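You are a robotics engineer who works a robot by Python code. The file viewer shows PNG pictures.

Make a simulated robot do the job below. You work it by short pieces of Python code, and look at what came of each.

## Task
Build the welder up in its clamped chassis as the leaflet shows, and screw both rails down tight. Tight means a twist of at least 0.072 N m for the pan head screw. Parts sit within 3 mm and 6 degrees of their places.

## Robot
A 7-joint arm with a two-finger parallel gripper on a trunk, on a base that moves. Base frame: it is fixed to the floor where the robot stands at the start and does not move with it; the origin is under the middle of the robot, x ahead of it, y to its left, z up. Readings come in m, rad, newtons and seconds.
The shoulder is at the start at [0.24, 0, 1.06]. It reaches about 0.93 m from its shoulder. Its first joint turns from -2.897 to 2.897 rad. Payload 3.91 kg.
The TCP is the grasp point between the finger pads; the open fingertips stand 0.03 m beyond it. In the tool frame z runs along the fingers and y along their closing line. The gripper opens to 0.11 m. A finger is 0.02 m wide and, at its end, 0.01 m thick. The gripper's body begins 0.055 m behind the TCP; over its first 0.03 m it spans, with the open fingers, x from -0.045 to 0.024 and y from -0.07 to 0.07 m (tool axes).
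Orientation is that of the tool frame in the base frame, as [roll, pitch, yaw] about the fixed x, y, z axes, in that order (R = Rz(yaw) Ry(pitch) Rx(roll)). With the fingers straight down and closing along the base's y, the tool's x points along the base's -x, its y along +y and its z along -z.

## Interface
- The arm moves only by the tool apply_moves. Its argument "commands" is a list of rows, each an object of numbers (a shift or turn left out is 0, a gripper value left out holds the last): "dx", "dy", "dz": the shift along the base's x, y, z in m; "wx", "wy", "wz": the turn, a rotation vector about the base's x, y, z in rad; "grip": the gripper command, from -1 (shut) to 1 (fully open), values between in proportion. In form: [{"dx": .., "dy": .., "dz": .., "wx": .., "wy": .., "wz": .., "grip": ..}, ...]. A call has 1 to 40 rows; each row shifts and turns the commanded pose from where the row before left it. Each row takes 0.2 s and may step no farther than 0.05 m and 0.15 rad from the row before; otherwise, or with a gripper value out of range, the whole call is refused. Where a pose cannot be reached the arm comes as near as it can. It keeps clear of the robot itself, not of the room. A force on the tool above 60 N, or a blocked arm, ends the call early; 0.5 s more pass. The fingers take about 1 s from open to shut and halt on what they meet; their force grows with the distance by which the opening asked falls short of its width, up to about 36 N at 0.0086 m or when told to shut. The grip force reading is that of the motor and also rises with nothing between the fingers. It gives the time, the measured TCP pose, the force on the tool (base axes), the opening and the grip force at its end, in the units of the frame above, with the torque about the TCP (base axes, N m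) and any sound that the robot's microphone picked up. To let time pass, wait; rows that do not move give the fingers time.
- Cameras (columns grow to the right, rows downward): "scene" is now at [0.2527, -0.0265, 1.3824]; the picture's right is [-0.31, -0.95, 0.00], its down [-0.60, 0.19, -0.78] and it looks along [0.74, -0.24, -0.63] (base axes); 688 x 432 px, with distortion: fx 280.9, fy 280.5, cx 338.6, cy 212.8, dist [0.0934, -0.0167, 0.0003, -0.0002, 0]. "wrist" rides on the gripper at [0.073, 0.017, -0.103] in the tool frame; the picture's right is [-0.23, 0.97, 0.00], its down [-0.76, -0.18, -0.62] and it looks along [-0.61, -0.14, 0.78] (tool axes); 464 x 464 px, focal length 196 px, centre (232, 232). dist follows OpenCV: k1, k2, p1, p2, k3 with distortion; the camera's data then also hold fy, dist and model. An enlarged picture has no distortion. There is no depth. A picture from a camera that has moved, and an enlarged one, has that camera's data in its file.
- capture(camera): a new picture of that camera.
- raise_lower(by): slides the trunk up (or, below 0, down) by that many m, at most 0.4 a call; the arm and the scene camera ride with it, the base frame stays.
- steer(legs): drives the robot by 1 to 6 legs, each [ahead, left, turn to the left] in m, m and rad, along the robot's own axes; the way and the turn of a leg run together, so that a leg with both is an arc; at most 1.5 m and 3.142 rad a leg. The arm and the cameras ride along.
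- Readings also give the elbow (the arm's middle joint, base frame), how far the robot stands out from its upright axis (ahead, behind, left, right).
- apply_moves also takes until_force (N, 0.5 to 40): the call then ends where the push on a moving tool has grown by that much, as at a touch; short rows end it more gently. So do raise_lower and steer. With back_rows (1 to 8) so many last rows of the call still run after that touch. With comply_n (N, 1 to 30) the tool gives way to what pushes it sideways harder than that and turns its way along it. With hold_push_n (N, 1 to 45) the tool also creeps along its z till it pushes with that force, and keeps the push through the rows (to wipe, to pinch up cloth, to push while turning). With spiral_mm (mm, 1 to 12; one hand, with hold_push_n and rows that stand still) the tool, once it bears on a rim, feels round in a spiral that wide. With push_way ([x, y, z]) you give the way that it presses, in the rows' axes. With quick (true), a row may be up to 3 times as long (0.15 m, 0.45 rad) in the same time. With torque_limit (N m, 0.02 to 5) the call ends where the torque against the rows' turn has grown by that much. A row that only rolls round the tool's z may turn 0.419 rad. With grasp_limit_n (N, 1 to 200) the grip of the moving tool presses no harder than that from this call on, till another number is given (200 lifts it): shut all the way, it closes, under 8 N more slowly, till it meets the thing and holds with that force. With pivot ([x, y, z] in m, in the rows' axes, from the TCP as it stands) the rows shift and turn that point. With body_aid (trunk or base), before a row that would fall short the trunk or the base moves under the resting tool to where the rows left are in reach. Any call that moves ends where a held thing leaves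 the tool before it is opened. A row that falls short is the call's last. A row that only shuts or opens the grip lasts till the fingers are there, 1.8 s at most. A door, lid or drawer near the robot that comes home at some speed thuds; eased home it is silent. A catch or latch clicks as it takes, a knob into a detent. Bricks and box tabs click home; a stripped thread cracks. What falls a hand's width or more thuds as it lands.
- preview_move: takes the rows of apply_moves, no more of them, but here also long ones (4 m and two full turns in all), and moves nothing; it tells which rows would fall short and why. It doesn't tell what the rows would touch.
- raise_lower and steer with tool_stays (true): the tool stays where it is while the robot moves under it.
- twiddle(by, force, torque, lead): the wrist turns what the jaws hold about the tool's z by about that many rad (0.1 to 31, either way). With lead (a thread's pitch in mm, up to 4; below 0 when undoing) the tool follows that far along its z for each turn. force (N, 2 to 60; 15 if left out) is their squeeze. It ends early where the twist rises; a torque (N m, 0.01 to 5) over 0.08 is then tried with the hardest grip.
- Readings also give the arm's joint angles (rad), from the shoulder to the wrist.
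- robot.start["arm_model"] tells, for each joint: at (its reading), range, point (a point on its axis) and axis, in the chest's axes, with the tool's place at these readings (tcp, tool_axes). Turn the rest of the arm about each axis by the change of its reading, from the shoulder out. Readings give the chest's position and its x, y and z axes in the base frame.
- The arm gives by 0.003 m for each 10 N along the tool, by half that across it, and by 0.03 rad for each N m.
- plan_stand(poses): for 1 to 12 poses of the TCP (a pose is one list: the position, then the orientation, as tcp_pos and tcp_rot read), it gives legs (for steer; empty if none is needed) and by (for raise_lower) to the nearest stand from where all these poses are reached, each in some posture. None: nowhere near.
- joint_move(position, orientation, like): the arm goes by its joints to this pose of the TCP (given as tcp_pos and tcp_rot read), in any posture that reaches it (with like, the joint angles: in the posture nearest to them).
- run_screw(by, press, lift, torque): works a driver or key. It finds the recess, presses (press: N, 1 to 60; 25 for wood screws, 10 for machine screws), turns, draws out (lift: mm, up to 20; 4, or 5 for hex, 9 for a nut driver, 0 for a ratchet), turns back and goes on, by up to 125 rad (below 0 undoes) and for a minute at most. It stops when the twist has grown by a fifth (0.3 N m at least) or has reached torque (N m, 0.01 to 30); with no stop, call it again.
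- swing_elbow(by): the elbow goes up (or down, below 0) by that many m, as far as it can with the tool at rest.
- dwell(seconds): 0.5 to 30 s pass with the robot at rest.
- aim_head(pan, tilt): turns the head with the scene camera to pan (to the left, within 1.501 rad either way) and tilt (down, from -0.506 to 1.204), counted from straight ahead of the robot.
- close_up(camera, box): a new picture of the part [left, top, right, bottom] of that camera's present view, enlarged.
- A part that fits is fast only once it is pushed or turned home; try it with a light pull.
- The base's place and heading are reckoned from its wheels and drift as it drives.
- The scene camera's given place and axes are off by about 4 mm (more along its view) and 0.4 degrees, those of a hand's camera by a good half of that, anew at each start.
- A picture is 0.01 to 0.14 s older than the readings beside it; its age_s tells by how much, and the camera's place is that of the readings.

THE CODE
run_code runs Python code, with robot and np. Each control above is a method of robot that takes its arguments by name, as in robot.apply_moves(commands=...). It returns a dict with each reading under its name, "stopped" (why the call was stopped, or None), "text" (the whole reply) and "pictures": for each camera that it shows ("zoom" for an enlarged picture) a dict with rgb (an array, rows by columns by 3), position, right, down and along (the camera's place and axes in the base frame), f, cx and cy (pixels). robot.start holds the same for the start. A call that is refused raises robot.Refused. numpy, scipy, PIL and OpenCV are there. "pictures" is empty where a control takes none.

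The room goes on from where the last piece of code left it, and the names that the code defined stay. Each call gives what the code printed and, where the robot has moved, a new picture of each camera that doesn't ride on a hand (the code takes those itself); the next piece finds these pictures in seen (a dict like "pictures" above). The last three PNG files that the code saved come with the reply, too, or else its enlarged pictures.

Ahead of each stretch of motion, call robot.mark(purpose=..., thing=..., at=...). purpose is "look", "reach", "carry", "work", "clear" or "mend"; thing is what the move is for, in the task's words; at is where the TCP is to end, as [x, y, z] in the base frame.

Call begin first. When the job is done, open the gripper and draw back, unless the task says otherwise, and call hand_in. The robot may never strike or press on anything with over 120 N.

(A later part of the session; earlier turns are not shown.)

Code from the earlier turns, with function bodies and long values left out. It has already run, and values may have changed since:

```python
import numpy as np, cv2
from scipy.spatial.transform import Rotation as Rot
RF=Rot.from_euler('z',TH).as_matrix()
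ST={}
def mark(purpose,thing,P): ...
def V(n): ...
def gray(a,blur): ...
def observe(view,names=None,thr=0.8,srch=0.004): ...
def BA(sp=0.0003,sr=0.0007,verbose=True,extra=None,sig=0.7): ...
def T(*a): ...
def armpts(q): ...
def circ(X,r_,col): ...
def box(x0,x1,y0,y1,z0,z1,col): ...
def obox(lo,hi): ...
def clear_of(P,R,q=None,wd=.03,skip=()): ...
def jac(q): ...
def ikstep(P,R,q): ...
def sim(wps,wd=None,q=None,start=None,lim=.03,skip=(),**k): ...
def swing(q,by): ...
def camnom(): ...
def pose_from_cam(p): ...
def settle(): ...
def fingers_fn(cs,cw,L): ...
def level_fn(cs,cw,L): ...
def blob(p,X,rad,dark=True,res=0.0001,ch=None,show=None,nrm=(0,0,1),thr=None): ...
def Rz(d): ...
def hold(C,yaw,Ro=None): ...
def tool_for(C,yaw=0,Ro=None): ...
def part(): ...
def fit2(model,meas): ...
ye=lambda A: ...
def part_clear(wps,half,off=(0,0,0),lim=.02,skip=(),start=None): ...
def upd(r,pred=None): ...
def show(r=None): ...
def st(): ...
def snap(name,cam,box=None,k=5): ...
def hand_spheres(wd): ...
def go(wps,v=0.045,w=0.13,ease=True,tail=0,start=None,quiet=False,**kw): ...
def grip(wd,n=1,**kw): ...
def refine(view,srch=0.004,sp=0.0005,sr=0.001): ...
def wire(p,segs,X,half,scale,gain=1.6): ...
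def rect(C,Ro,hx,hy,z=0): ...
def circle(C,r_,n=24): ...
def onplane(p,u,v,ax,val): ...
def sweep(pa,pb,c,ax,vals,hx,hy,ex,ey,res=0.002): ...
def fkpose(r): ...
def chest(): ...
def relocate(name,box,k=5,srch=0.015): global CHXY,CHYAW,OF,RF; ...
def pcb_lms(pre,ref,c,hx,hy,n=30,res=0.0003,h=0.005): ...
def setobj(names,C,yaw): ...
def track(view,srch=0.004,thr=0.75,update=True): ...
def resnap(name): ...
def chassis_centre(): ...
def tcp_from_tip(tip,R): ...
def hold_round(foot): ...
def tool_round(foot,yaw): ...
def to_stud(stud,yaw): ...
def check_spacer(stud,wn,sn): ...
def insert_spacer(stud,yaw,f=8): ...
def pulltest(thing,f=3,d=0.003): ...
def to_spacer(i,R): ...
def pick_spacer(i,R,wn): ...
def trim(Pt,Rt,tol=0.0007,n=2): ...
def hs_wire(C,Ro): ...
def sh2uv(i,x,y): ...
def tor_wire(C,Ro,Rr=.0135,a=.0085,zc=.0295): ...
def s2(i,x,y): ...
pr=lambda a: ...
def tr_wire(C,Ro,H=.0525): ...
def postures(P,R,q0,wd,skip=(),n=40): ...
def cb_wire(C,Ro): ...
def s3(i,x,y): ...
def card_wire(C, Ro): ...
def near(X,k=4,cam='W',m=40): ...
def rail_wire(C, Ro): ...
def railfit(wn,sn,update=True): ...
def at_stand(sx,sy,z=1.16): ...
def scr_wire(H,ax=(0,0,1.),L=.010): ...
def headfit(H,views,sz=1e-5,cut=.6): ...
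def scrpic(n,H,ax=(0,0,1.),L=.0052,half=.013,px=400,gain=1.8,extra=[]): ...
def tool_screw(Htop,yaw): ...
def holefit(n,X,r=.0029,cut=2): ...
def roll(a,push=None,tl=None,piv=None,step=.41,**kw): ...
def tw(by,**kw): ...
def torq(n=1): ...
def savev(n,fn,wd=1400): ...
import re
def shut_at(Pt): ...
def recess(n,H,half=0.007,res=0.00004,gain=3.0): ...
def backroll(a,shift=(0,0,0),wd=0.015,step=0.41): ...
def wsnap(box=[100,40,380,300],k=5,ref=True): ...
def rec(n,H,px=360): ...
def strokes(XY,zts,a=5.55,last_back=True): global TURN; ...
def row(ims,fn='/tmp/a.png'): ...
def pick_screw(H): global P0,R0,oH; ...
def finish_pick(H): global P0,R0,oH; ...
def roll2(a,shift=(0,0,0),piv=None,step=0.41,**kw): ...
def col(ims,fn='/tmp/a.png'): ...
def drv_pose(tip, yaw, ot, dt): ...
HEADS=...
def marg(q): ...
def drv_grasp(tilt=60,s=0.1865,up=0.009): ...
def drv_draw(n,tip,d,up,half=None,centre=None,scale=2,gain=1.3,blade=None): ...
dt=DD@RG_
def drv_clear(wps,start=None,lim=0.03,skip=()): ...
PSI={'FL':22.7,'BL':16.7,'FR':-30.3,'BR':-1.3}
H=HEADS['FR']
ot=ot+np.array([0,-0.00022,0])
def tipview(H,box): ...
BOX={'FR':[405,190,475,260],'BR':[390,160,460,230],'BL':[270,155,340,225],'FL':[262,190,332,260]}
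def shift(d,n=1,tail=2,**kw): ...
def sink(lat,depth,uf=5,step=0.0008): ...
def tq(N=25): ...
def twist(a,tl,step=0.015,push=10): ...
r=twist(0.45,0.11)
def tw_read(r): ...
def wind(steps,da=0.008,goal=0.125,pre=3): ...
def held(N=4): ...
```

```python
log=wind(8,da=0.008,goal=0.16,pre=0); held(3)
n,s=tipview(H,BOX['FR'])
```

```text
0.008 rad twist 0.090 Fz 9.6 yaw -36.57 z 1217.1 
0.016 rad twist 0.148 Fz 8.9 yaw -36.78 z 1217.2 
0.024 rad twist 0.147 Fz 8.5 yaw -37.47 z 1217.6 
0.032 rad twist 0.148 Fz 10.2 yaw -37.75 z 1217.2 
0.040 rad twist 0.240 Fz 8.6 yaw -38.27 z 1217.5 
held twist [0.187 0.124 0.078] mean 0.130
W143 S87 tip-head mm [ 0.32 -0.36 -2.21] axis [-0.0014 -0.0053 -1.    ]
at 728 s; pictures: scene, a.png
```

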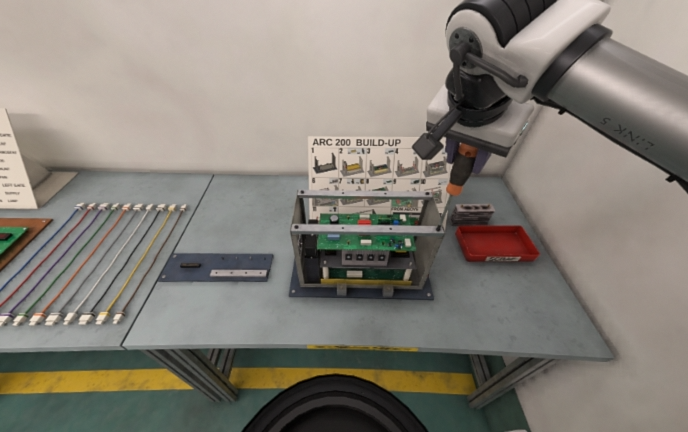

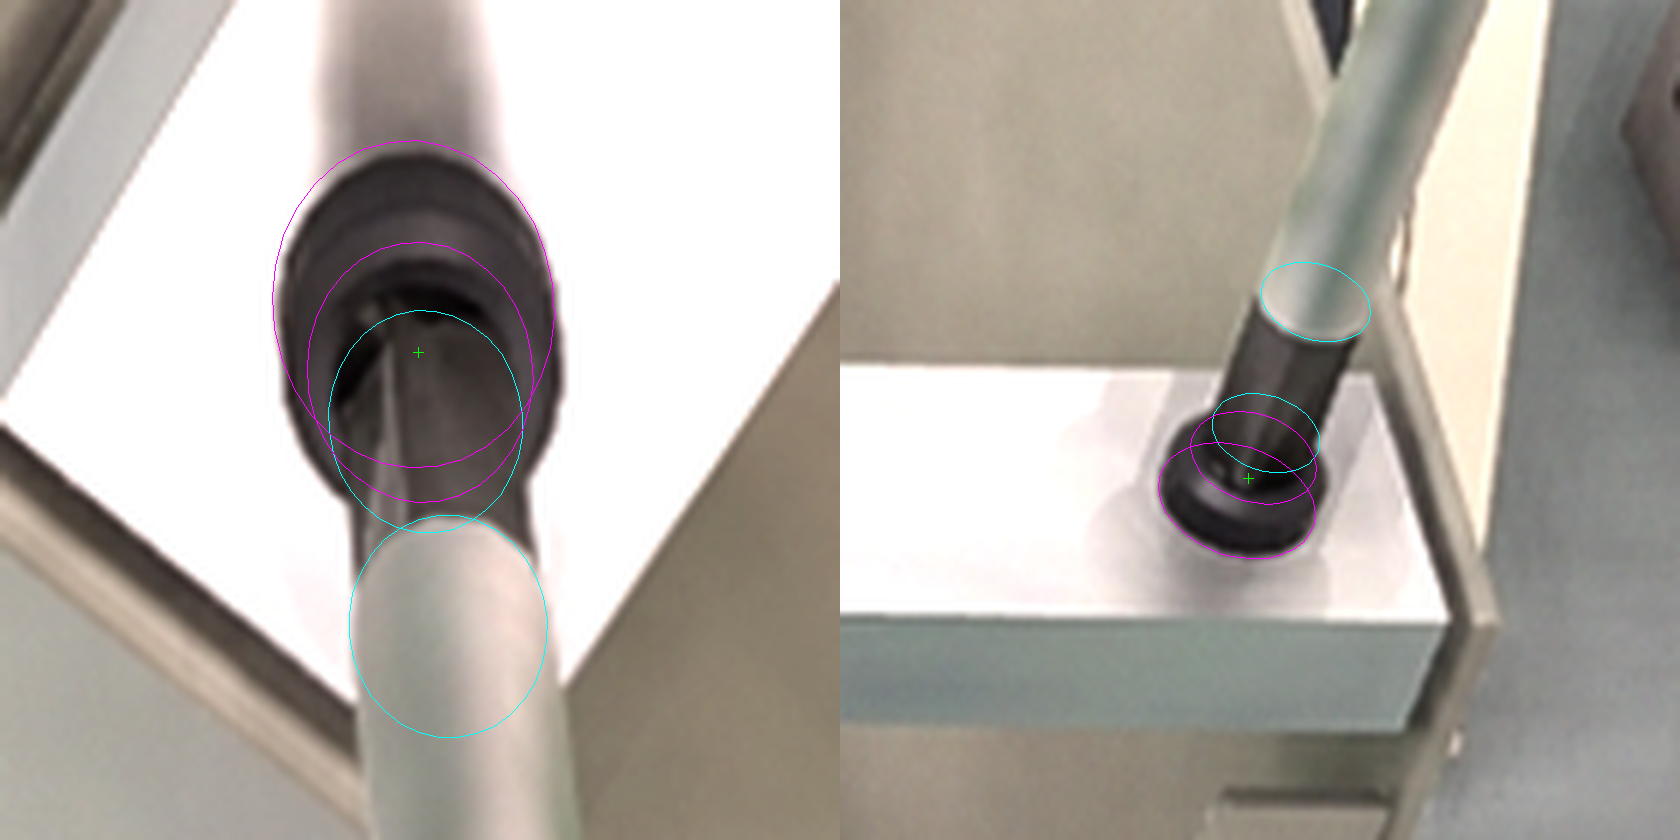

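```python
print(ST['r']['text'][-400:])
def to_screw(name,hover=0.004,up=0.016):
    H=HEADS[name]; Pe,Re=drv_pose(H+[0,0,hover],PSI[name],ot,dt)
    P0=ST['P'].copy(); R0=ST['R'].copy()
    wps=[(P0+[0,0,up+0.003],R0),(Pe+[0,0,up-0.002],Re),(Pe,Re)]
    return H,wps
H,wps=to_screw('BR')
q=sim(wps,lim=0.04); drv_clear(wps); 
mark('carry','screwdriver',wps[-1][0])
shift([0,0,0.010],n=3,tail=0)
wps=to_screw('BR',up=0.008)[1]; wps[1]=(wps[2][0]+[0,0,0.010],wps[2][1])
r=go(wps,v=0.02,w=0.08,tail=2)
n,s=tipview(H,BOX['BR'])
```

```text
, 1.698, -1.871]
elbow: [0.3507, -0.5832, 1.2984]
joints allow a turn about the tool's z of: [1.047, -1.047]
trunk travel left (down, up): [-0.674, 0.008]
robot x, y, heading: [0.1843, -0.1913, -0.282]
stands out: [0.661, 0.34, 0.34, 0.409]
chest position: [0.3183, -0.2296, 1.1594]
chest axes: [[0.9614, -0.275, 0.0006], [0.275, 0.9614, -0.0002], [-0.0006, 0.0004, 1.0]]
head pan, tilt: [0.0, 0.801]
sim: ikerr 0.0000 q [ 1.36  1.8  -1.1   1.74 -1.47  1.58 -2.64] elb [-0.341 -0.28   1.256] | 
driver: sFR -3@0%, railF 1@0%, sBR 3@100%, tabFR 3@0%, railB 7@100%, wallR 8@0%, tabBR 9@100%, flFR 19@0%, flBR 24@100%
t=729.5 P [ -58.2 -143.7 1224.4] ypr [-38.58 -25.82   0.38] F [-0.2  0.3 -1.1] T [-0.02  0.06  0.01] w 32.4 ff 35.9 elb [-0.416 -0.279  1.303] q [ 1.57  1.93 -1.05  2.06 -1.44  1.71 -1.87]
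     tcp (-0.0 0.0 0.0) cam (0.3 1.2 0.0) fk (0.1 -0.6 -1.1) pred - chest z 1.1591
t=732.1 P [  48.8 -147.4 1223. ] ypr [ -0.99 -26.19   0.21] F [-0.4 -0.2 -1.7] T [-0.01 -0.    0.  ] w 32.4 ff 36.4 elb [-0.342 -0.281  1.255] q [ 1.36  1.8  -1.1   1.75 -1.47  1.58 -2.64]
     tcp (0.5 -0.3 -0.3) cam (1.0 1.8 -0.5) fk (-0.4 -0.0 -0.2) pred (-0.6 -0.8 1.1) chest z 1.1590
   > mean force: [0.01, -0.3, -1.55]
W144 S88 tip-head mm [0.63 1.04 2.67] axis [ 0.0027 -0.0005 -1.    ]
at 732 s; pictures: scene, a.png
```

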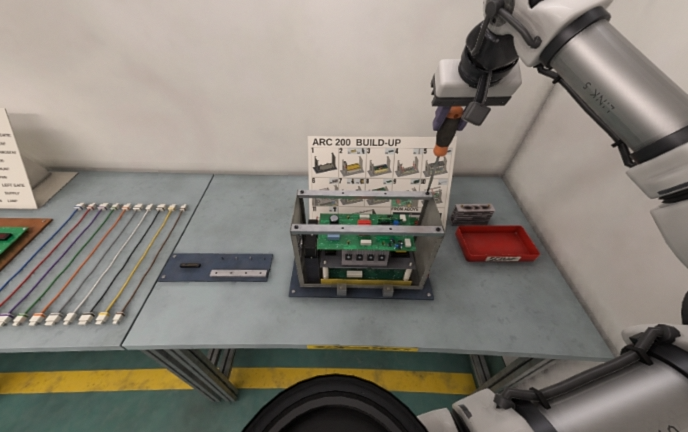

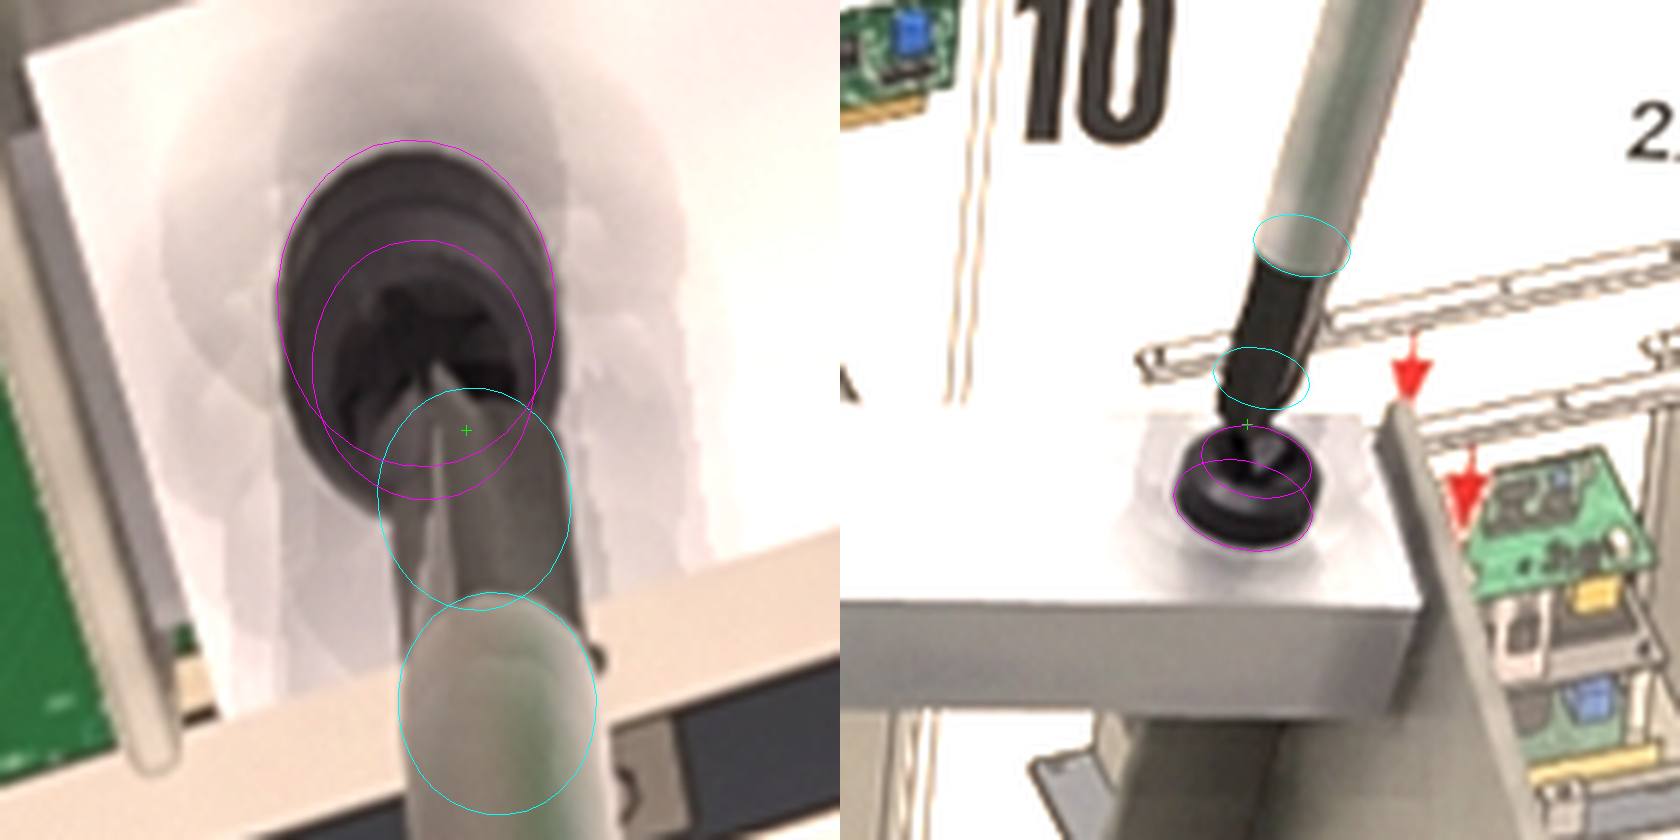

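```python
mark('work','screw 4',ST['P']-[0,0,0.005])
sink((-0.0003,-0.0008),0.009)
n,s=tipview(H,BOX['BR'])
```

```text
t=734.9 P [  47.7 -147.9 1217.5] ypr [ -1.09 -26.23   0.17] F [0.5 0.1 0.8] T [ 0.01  0.02 -0.03] w 32.4 ff 35.9 elb [-0.343 -0.28   1.25 ] q [ 1.37  1.79 -1.11  1.76 -1.48  1.57 -2.64]
     tcp (-1.4 0.0 0.0) cam (0.0 0.5 -0.4) fk (-0.0 -0.8 0.4) pred - chest z 1.1591
   > stopped in row 11: the force on the tool changed by as much as was asked; the commanded pose now lies on the row's line, as far along as the tool got
W145 S89 tip-head mm [ 0.61 -0.18 -2.32] axis [ 0.0049 -0.0013 -1.    ]
at 735 s; pictures: scene, a.png
```

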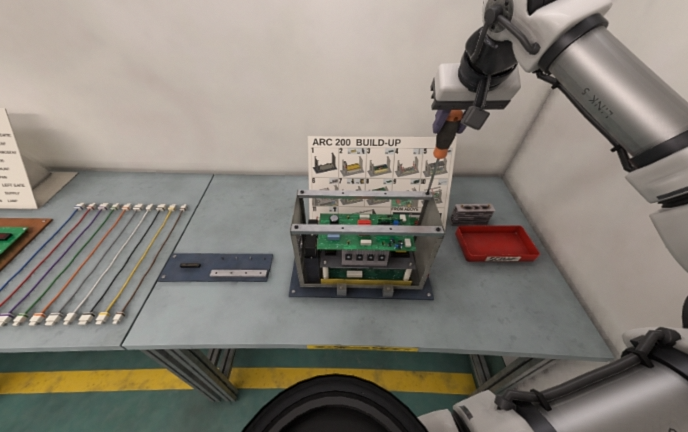

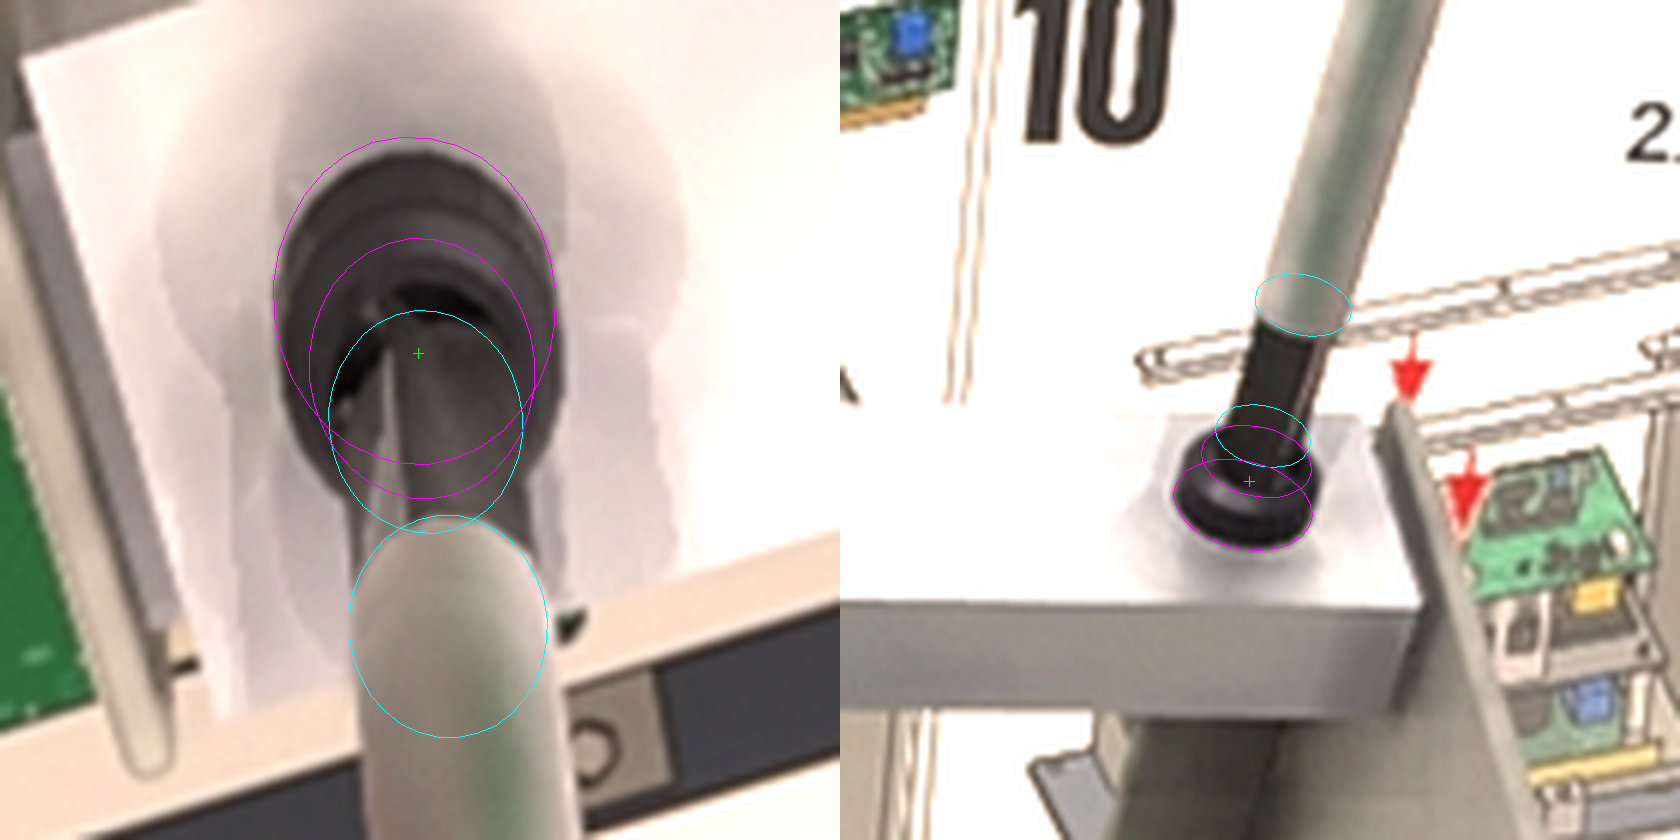

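```python
def tighten(tl=0.14,step=0.006,n=36):
    pv=RF@(ST['R']@ot); y0=ST['R'].copy()
    r=robot.apply_moves(commands=[dict(dx=0.0)]*4,hold_push_n=10,push_way=[0,0,-1]); upd(r); show(r)
    r=robot.apply_moves(commands=[dict(wz=-step)]*n,pivot=[float(x) for x in pv],hold_push_n=10,push_way=[0,0,-1],torque_limit=tl)
    upd(r); ST['cmd']=None; show(r)
    print('turned deg %.1f'%np.degrees(-Rot.from_matrix(ST['R']@y0.T).as_rotvec()[2]),'twist now %.3f'%tw_read(r)[0])
    print([l for l in r['text'].split('\n') if not re.match(r'(time|tcp_|contact_|wrist_|grip_|finger_|joint|elbow|trunk|robot x|stands|chest|head)',l)])
    return r
r=tighten()
n,s=tipview(H,BOX['BR'])
```

```text
t=736.2 P [  45.7 -147.8 1217. ] ypr [ -1.08 -27.04   0.18] F [0.4 0.7 9.4] T [-0.03 -0.17  0.  ] w 32.4 ff 35.6 elb [-0.347 -0.283  1.252] q [ 1.38  1.78 -1.11  1.77 -1.49  1.56 -2.64]
     tcp (-0.9 -1.2 0.0) cam (1.0 0.4 1.4) fk (-0.1 -0.4 -0.6) pred - chest z 1.1586
   > mean force: [0.06, -0.34, 7.51]
t=748.3 P [  47.9 -146.6 1217.1] ypr [-12.87 -26.31   0.03] F [-0.3 -0.8 -0.1] T [-0.06  0.09  0.06] w 32.4 ff 35.8 elb [-0.341 -0.279  1.266] q [ 1.36  1.84 -1.14  1.78 -1.52  1.58 -2.41]
     tcp (-0.4 -0.4 -0.3) cam (0.8 0.1 0.0) fk (-0.1 -0.4 0.4) pred - chest z 1.1588
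   > stopped in row 36: the torque grew by the amount asked; the commanded pose is now the measured one
turned deg 11.7 twist now 0.067
['stopped in row 36: the torque grew by the amount asked; the commanded pose is now the measured one']
W146 S90 tip-head mm [ 0.33  0.12 -2.44] axis [ 0.0057  0.0011 -1.    ]
at 748 s; pictures: scene, a.png
```

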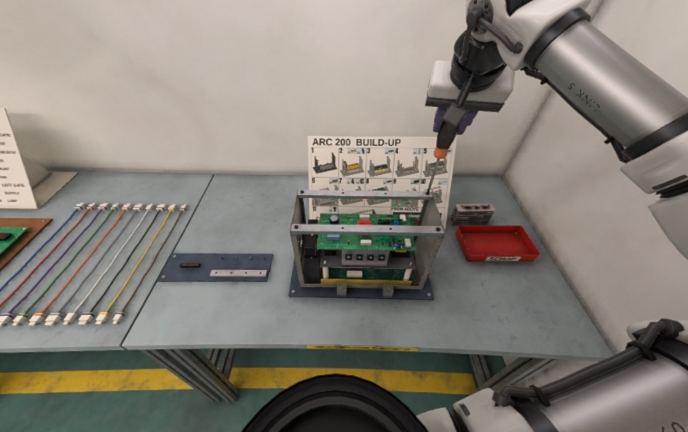

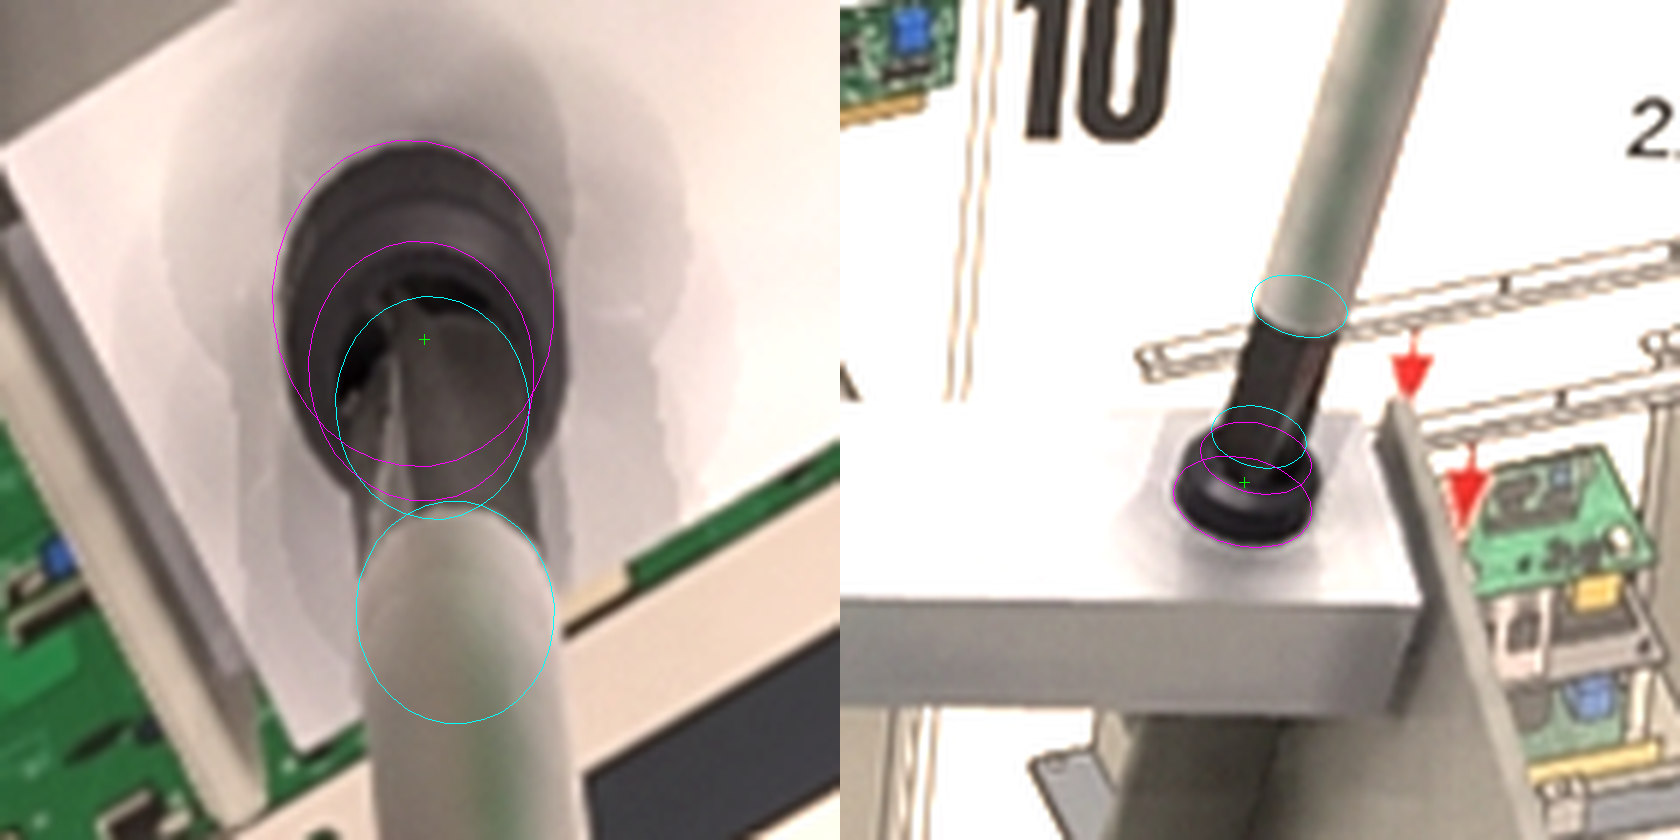

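```python
def wind(steps,da=0.008,goal=0.135,pre=3,need=2):
    tot=0; log=[]
    for i in range(steps):
        pv=RF@(ST['R']@ot)
        rows=[dict(dx=0.0)]*(pre if i==0 else 0)+[dict(wz=-da)]+[dict(dx=0.0)]
        r=robot.apply_moves(commands=rows,pivot=[float(x) for x in pv],hold_push_n=10,push_way=[0,0,-1]); upd(r); ST['cmd']=None
        tot+=da; t_,F=tw_read(r); log.append(t_)
        ex=[l for l in r['text'].split('\n') if not re.match(r'(time|tcp_|contact_|wrist_|grip_|finger_|joint|elbow|trunk|robot x|stands|chest|head|mean)',l)]
        print('%.3f rad twist %.3f Fz %.1f yaw %.2f z %.1f'%(tot,t_,F[2],np.degrees(np.arctan2(-ST['R'][1,0],-ST['R'][0,0])),ST['P'][2]*1000), ex)
        if r['stopped'] or t_>0.2 or (len(log)>=need and np.mean(log[-need:])>=goal): break
    return log
log=wind(10)
n,s=tipview(H,BOX['BR'])
```

```text
0.008 rad twist 0.089 Fz 9.4 yaw -13.13 z 1216.9 []
0.016 rad twist 0.152 Fz 9.3 yaw -13.32 z 1216.9 []
0.024 rad twist 0.182 Fz 9.3 yaw -14.01 z 1217.5 []
W147 S91 tip-head mm [ 0.49 -0.18 -2.49] axis [ 0.0177 -0.0064 -0.9998]
at 751 s; pictures: scene, a.png
```

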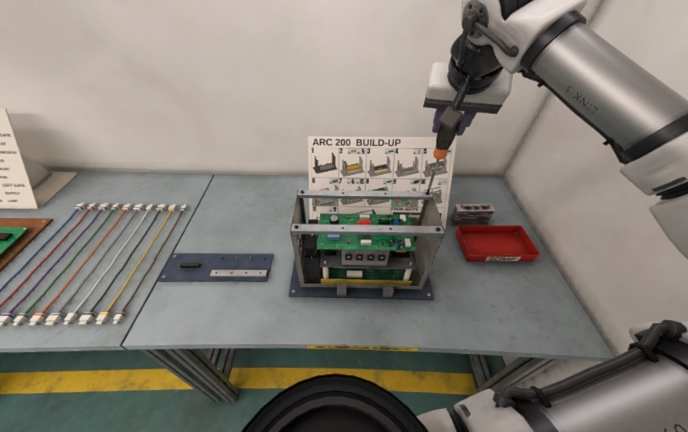

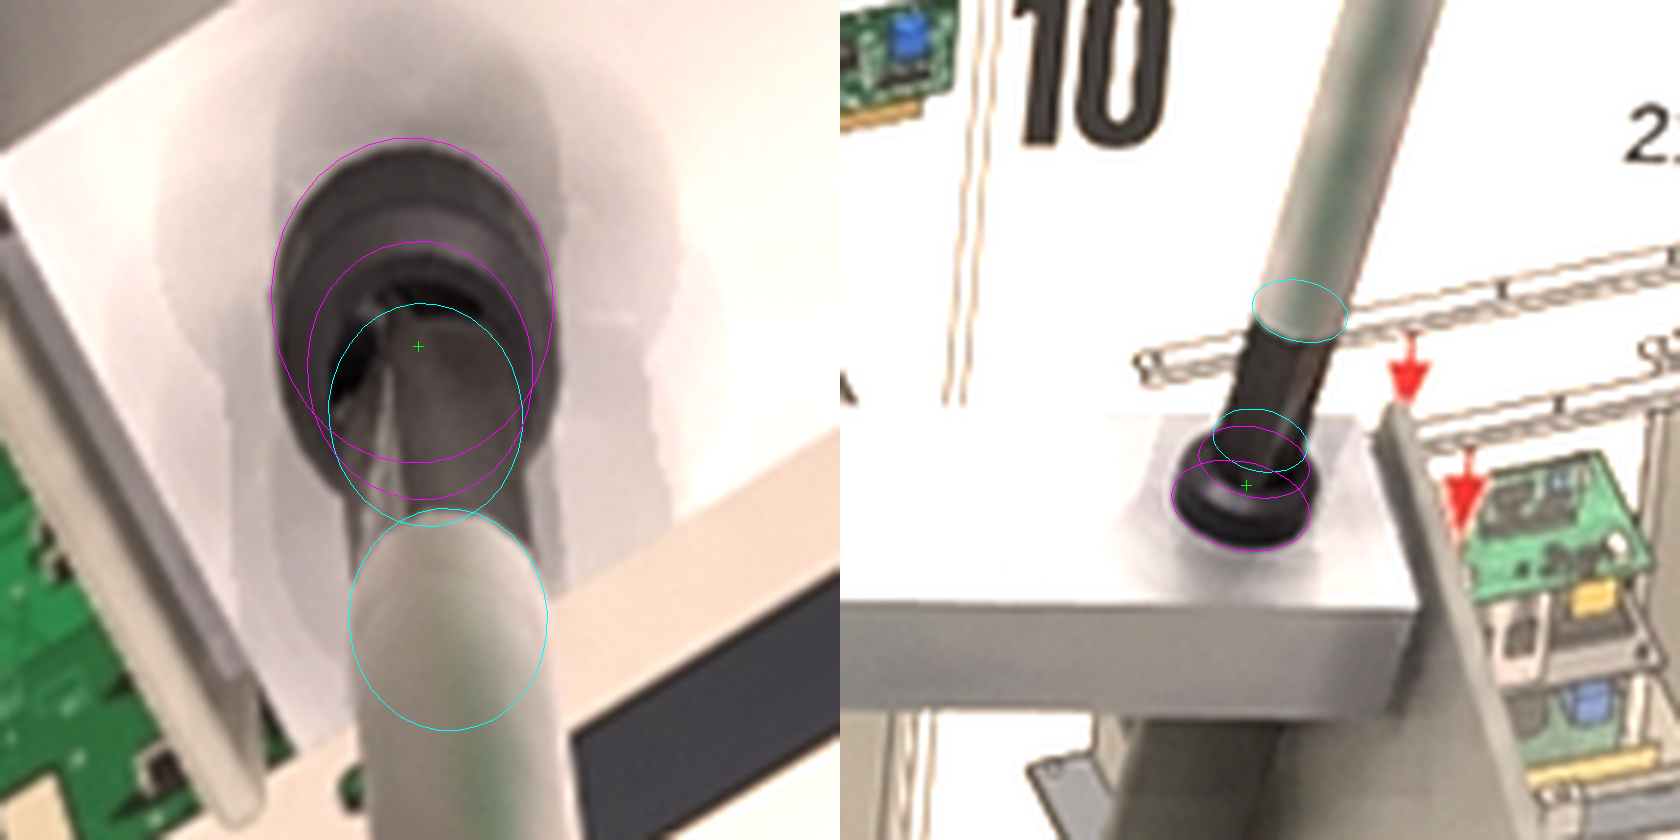

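```python
H=HEADS['BL']; Pe,Re=drv_pose(H+[0,0,0.004],PSI['BL']-2,ot,dt)
P0=ST['P'].copy(); R0=ST['R'].copy()
wps=[(P0+[0,0,0.022],R0),(Pe+[0,-0.02,0.016],Re),(Pe+[0,0,0.008],Re),(Pe,Re)]
q=sim(wps,lim=0.04); drv_clear(wps)
if marg(q)>0.1:
    mark('carry','screwdriver',Pe)
    shift([0,0,0.011],n=3,tail=0)
    nb=wsnap([100,0,380,260],5); Hb=HEADS['BR']; ib=rec(nb,Hb,500)
    wps[0]=(ST['P']+[0,0.004,0.012],ST['R'].copy())
    r=go(wps,v=0.03,w=0.08,tail=2)
    n,s=tipview(H,BOX['BL']); ib.save('/tmp/b.png')
```

```text
sim: ikerr 0.0000 q [ 0.88  1.95 -1.17  1.86 -1.43  1.52 -2.3 ] elb [-0.212 -0.179  1.304] | 
driver: sBR -3@0%, railB 0@0%, tabBR 3@0%, sBL 3@100%, wallR 8@0%, tabBL 9@100%, wallL 12@100%, flBR 18@0%, flBL 24@100%
t=752.0 P [  48.2 -146.6 1225.1] ypr [-14.15 -26.71   0.21] F [ 1.   0.5 -0.9] T [0.03 0.06 0.  ] w 32.4 ff 35.7 elb [-0.342 -0.274  1.276] q [ 1.36  1.85 -1.14  1.78 -1.52  1.58 -2.39]
     tcp (0.3 -0.0 -0.3) cam (-1.0 0.3 0.0) fk (-0.1 -0.5 0.7) pred - chest z 1.1600
t=755.0 P [  47.6  143.6 1223.2] ypr [ 14.68 -26.     0.1 ] F [-0.9 -0.6 -0.7] T [-0.    0.01  0.02] w 32.4 ff 36.1 elb [-0.203 -0.181  1.285] q [ 0.86  1.89 -1.13  1.87 -1.47  1.58 -2.28]
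     tcp (-0.8 -1.1 0.1) cam (0.2 1.4 -1.1) fk (-0.2 -0.6 0.1) pred (0.8 0.1 0.9) chest z 1.1597
   > mean force: [-0.13, -0.28, -1.38]
W149 S92 tip-head mm [-1.09  0.33  2.3 ] axis [-0.0004  0.0012 -1.    ]
at 755 s; pictures: scene, a.png, b.png
```

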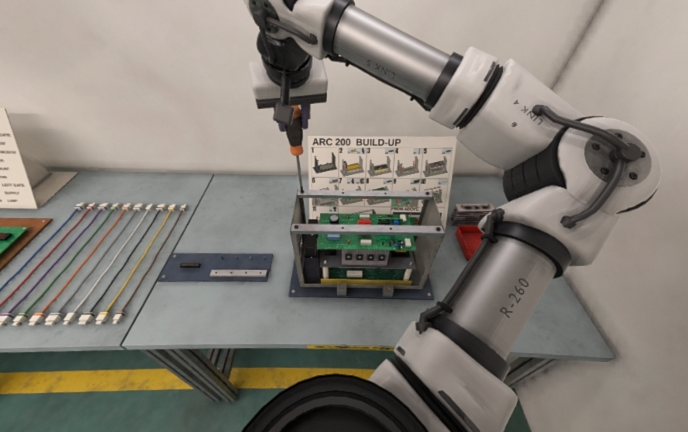

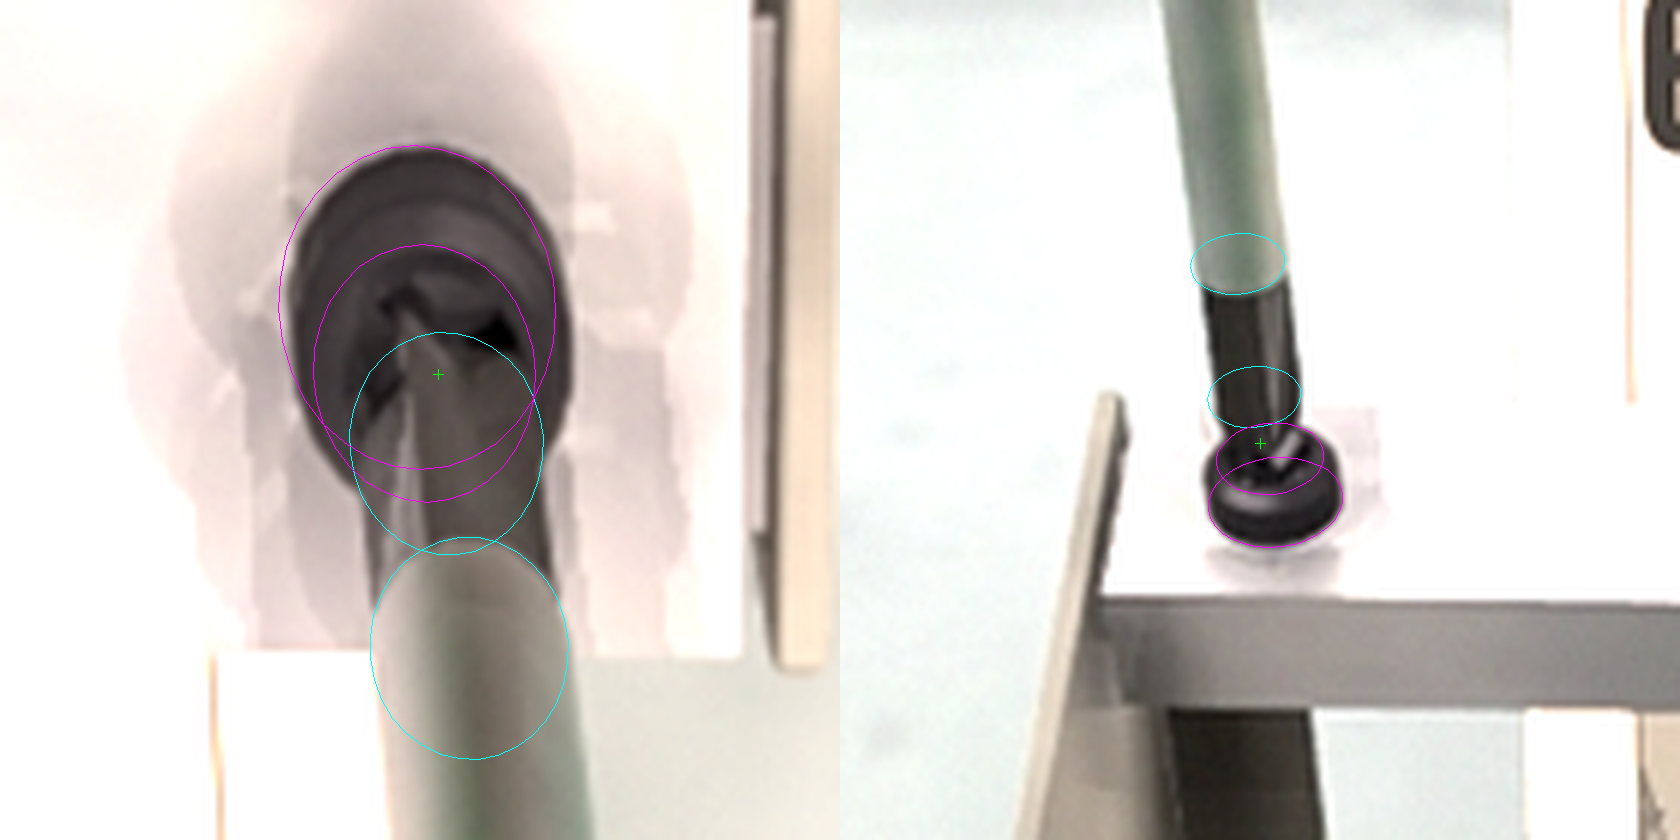

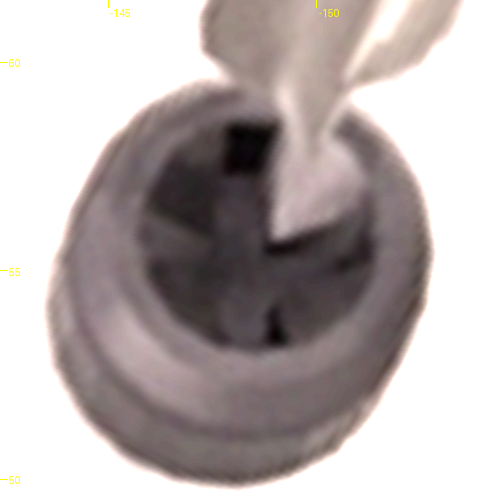

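```python
mark('work','screw 2',ST['P']-[0,0,0.005])
sink((0.001,0.0),0.009)
n,s=tipview(H,BOX['BL'])
```

```text
t=757.7 P [  48.9  143.6 1218.6] ypr [ 14.7  -26.05   0.06] F [-0.4  0.8  0.2] T [0.04 0.   0.01] w 32.4 ff 35.9 elb [-0.202 -0.178  1.281] q [ 0.86  1.88 -1.14  1.87 -1.48  1.57 -2.28]
     tcp (-0.4 0.0 -0.4) cam (0.0 0.1 0.1) fk (-0.1 -1.2 0.2) pred - chest z 1.1597
   > stopped in row 11: the force on the tool changed by as much as was asked; the commanded pose now lies on the row's line, as far along as the tool got
W150 S93 tip-head mm [ 0.17  0.32 -2.15] axis [ 0.0002  0.0022 -1.    ]
at 758 s; pictures: scene, a.png
```

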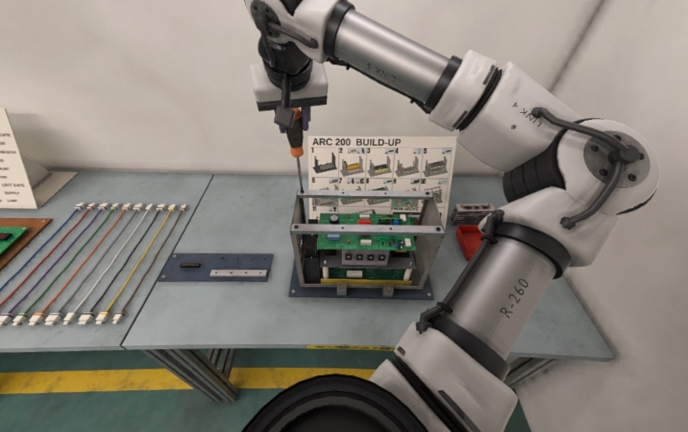

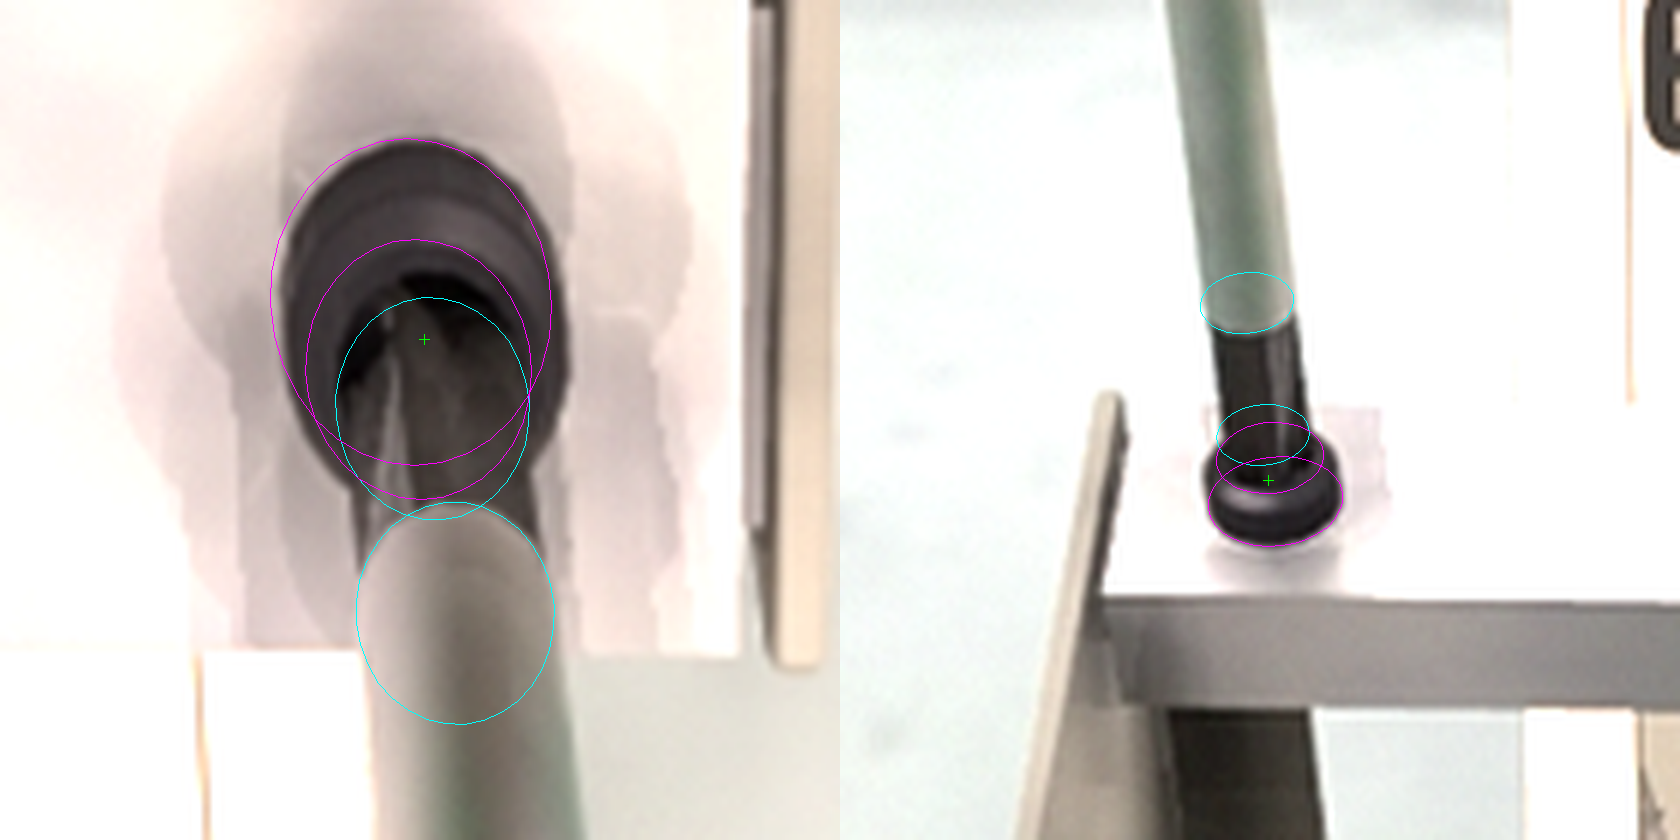

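```python
r=tighten(tl=0.14,step=0.009,n=40)
if r['stopped']: log=wind(8)
n,s=tipview(H,BOX['BL'])
```

```text
t=758.6 P [  47.3  142.8 1218.3] ypr [ 14.7  -26.47  -0.1 ] F [-0.   0.4 10. ] T [ 0.06 -0.1   0.03] w 32.4 ff 35.2 elb [-0.204 -0.179  1.283] q [ 0.87  1.88 -1.14  1.88 -1.48  1.56 -2.28]
     tcp (-1.3 -0.8 0.0) cam (0.4 0.0 0.2) fk (-0.1 -0.2 -2.0) pred - chest z 1.1582
   > mean force: [-0.36, 0.12, 6.34]
t=760.5 P [  46.6  143.4 1217.9] ypr [ 12.29 -26.57  -0.2 ] F [-0.2  0.  -0.7] T [-0.01 -0.06  0.07] w 32.4 ff 35.9 elb [-0.205 -0.18   1.289] q [ 0.87  1.89 -1.14  1.89 -1.49  1.57 -2.24]
     tcp (-1.0 -1.4 0.3) cam (0.0 1.1 -0.0) fk (0.3 -0.6 -0.7) pred - chest z 1.1582
   > stopped in row 7: the torque grew by the amount asked; the commanded pose is now the measured one
turned deg 2.3 twist now 0.069
['stopped in row 7: the torque grew by the amount asked; the commanded pose is now the measured one']
0.008 rad twist 0.124 Fz 8.1 yaw 12.00 z 1217.7 []
0.016 rad twist 0.162 Fz 9.5 yaw 11.52 z 1218.1 []
W151 S94 tip-head mm [ 0.26  0.24 -2.07] axis [ 0.0079  0.0073 -0.9999]
at 762 s; pictures: scene, a.png
```

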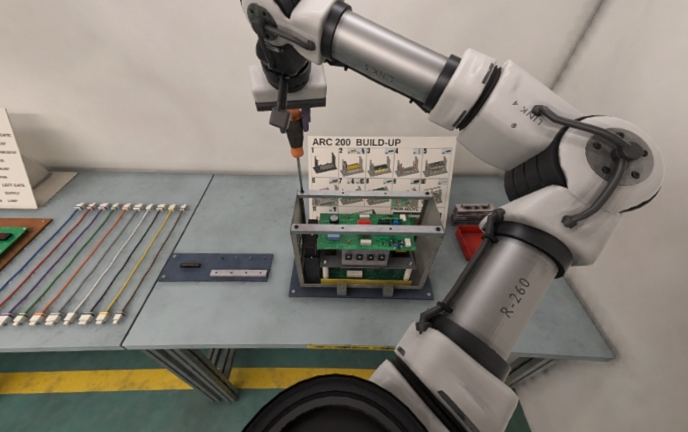

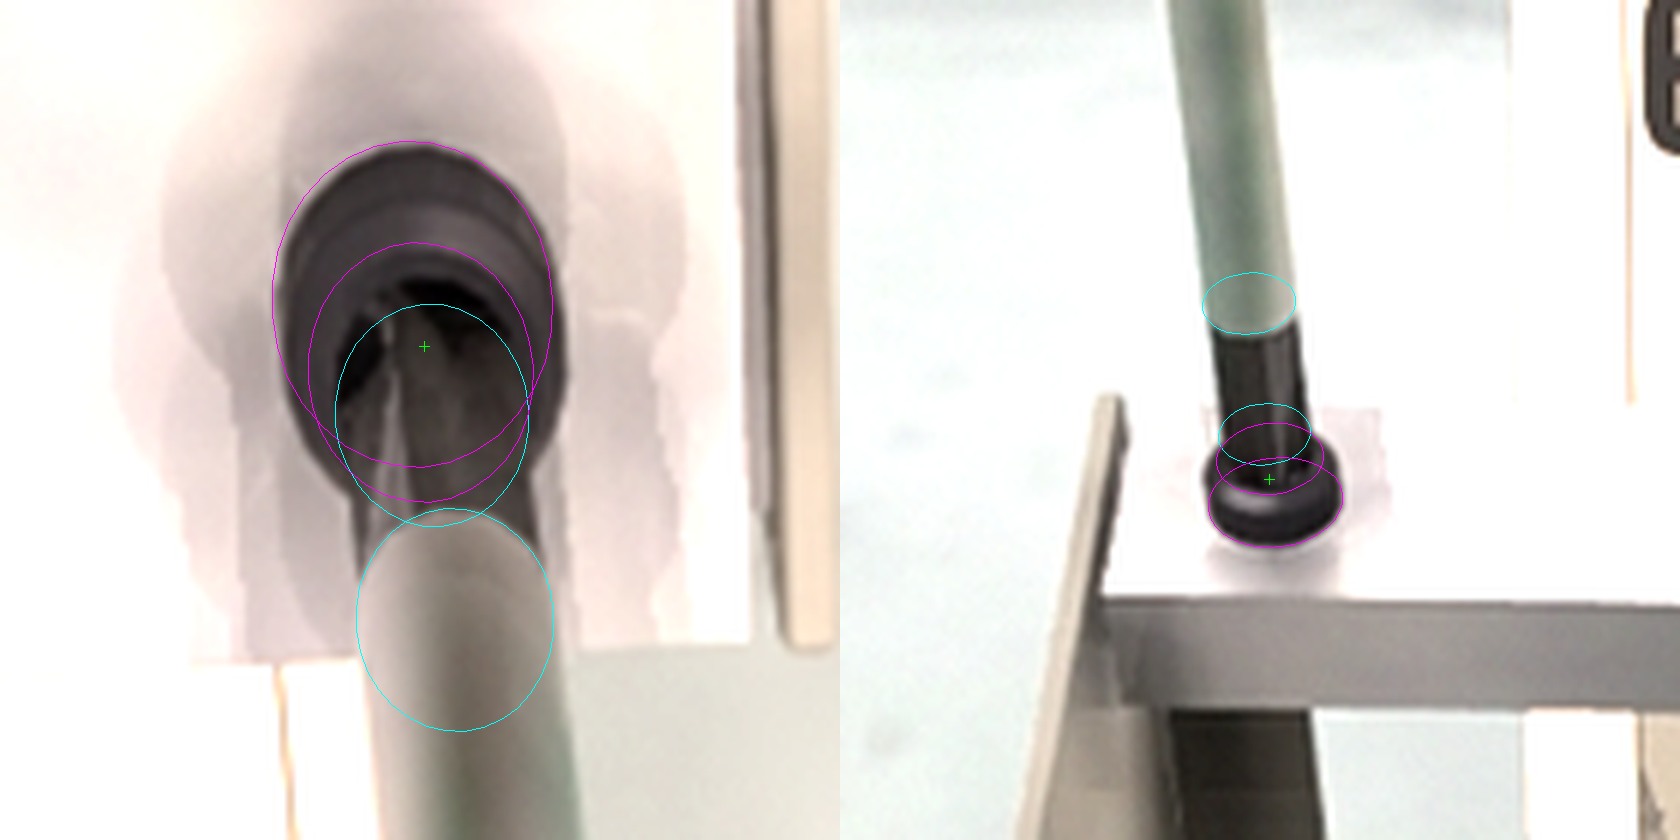

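```python
H=HEADS['FL']; Pe,Re=drv_pose(H+[0,0,0.004],PSI['FL']-1,ot,dt)
P0=ST['P'].copy(); R0=ST['R'].copy()
wps=[(P0+[0,0,0.022],R0),(Pe+[0.015,0,0.016],Re),(Pe+[0,0,0.008],Re),(Pe,Re)]
q=sim(wps,lim=0.04); drv_clear(wps); print(marg(q))
if marg(q)>0.1:
    mark('carry','screwdriver',Pe)
    shift([0,0,0.011],n=3,tail=0)
    nb=wsnap([100,0,380,260],5); ib=rec(nb,HEADS['BL'],500)
    wps[0]=(ST['P']+[-0.004,0,0.012],ST['R'].copy())
    r=go(wps,v=0.02,w=0.08,tail=2)
    n,s=tipview(H,BOX['FL']); ib.save('/tmp/b.png')
```

```text
sim: ikerr 0.0000 q [ 1.    1.86 -0.95  2.17 -1.33  1.61 -2.21] elb [-0.239 -0.215  1.282] | 
driver: sBL -3@0%, railB 1@0%, sFL 3@100%, tabBL 3@0%, railF 7@100%, wallL 9@0%, tabFL 9@100%, flBL 19@0%, flFL 24@100%
0.3015644018702297
t=763.5 P [  47.7  142.9 1224.3] ypr [ 11.22 -26.42  -0.23] F [-1.5  0.8 -0.8] T [-0.01  0.04 -0.02] w 32.4 ff 35.3 elb [-0.204 -0.175  1.294] q [ 0.86  1.91 -1.14  1.87 -1.48  1.58 -2.22]
     tcp (-0.7 -0.9 0.0) cam (0.3 1.7 -0.5) fk (0.2 -0.6 -0.8) pred - chest z 1.1585
t=765.7 P [ -62.   142.3 1222.4] ypr [ 21.67 -25.97   0.07] F [-0.1 -0.3 -0.4] T [-0.01  0.01  0.03] w 32.4 ff 36.0 elb [-0.24  -0.215  1.281] q [ 1.01  1.86 -0.95  2.17 -1.34  1.61 -2.21]
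     tcp (0.0 0.0 -0.7) cam (-0.2 -0.0 -0.3) fk (0.2 -0.9 -0.6) pred (0.5 0.7 1.7) chest z 1.1584
   > mean force: [0.02, -0.07, -0.51]
W153 S95 tip-head mm [-0.55 -0.56  2.  ] axis [-0.0006  0.0009 -1.    ]
at 766 s; pictures: scene, a.png, b.png
```

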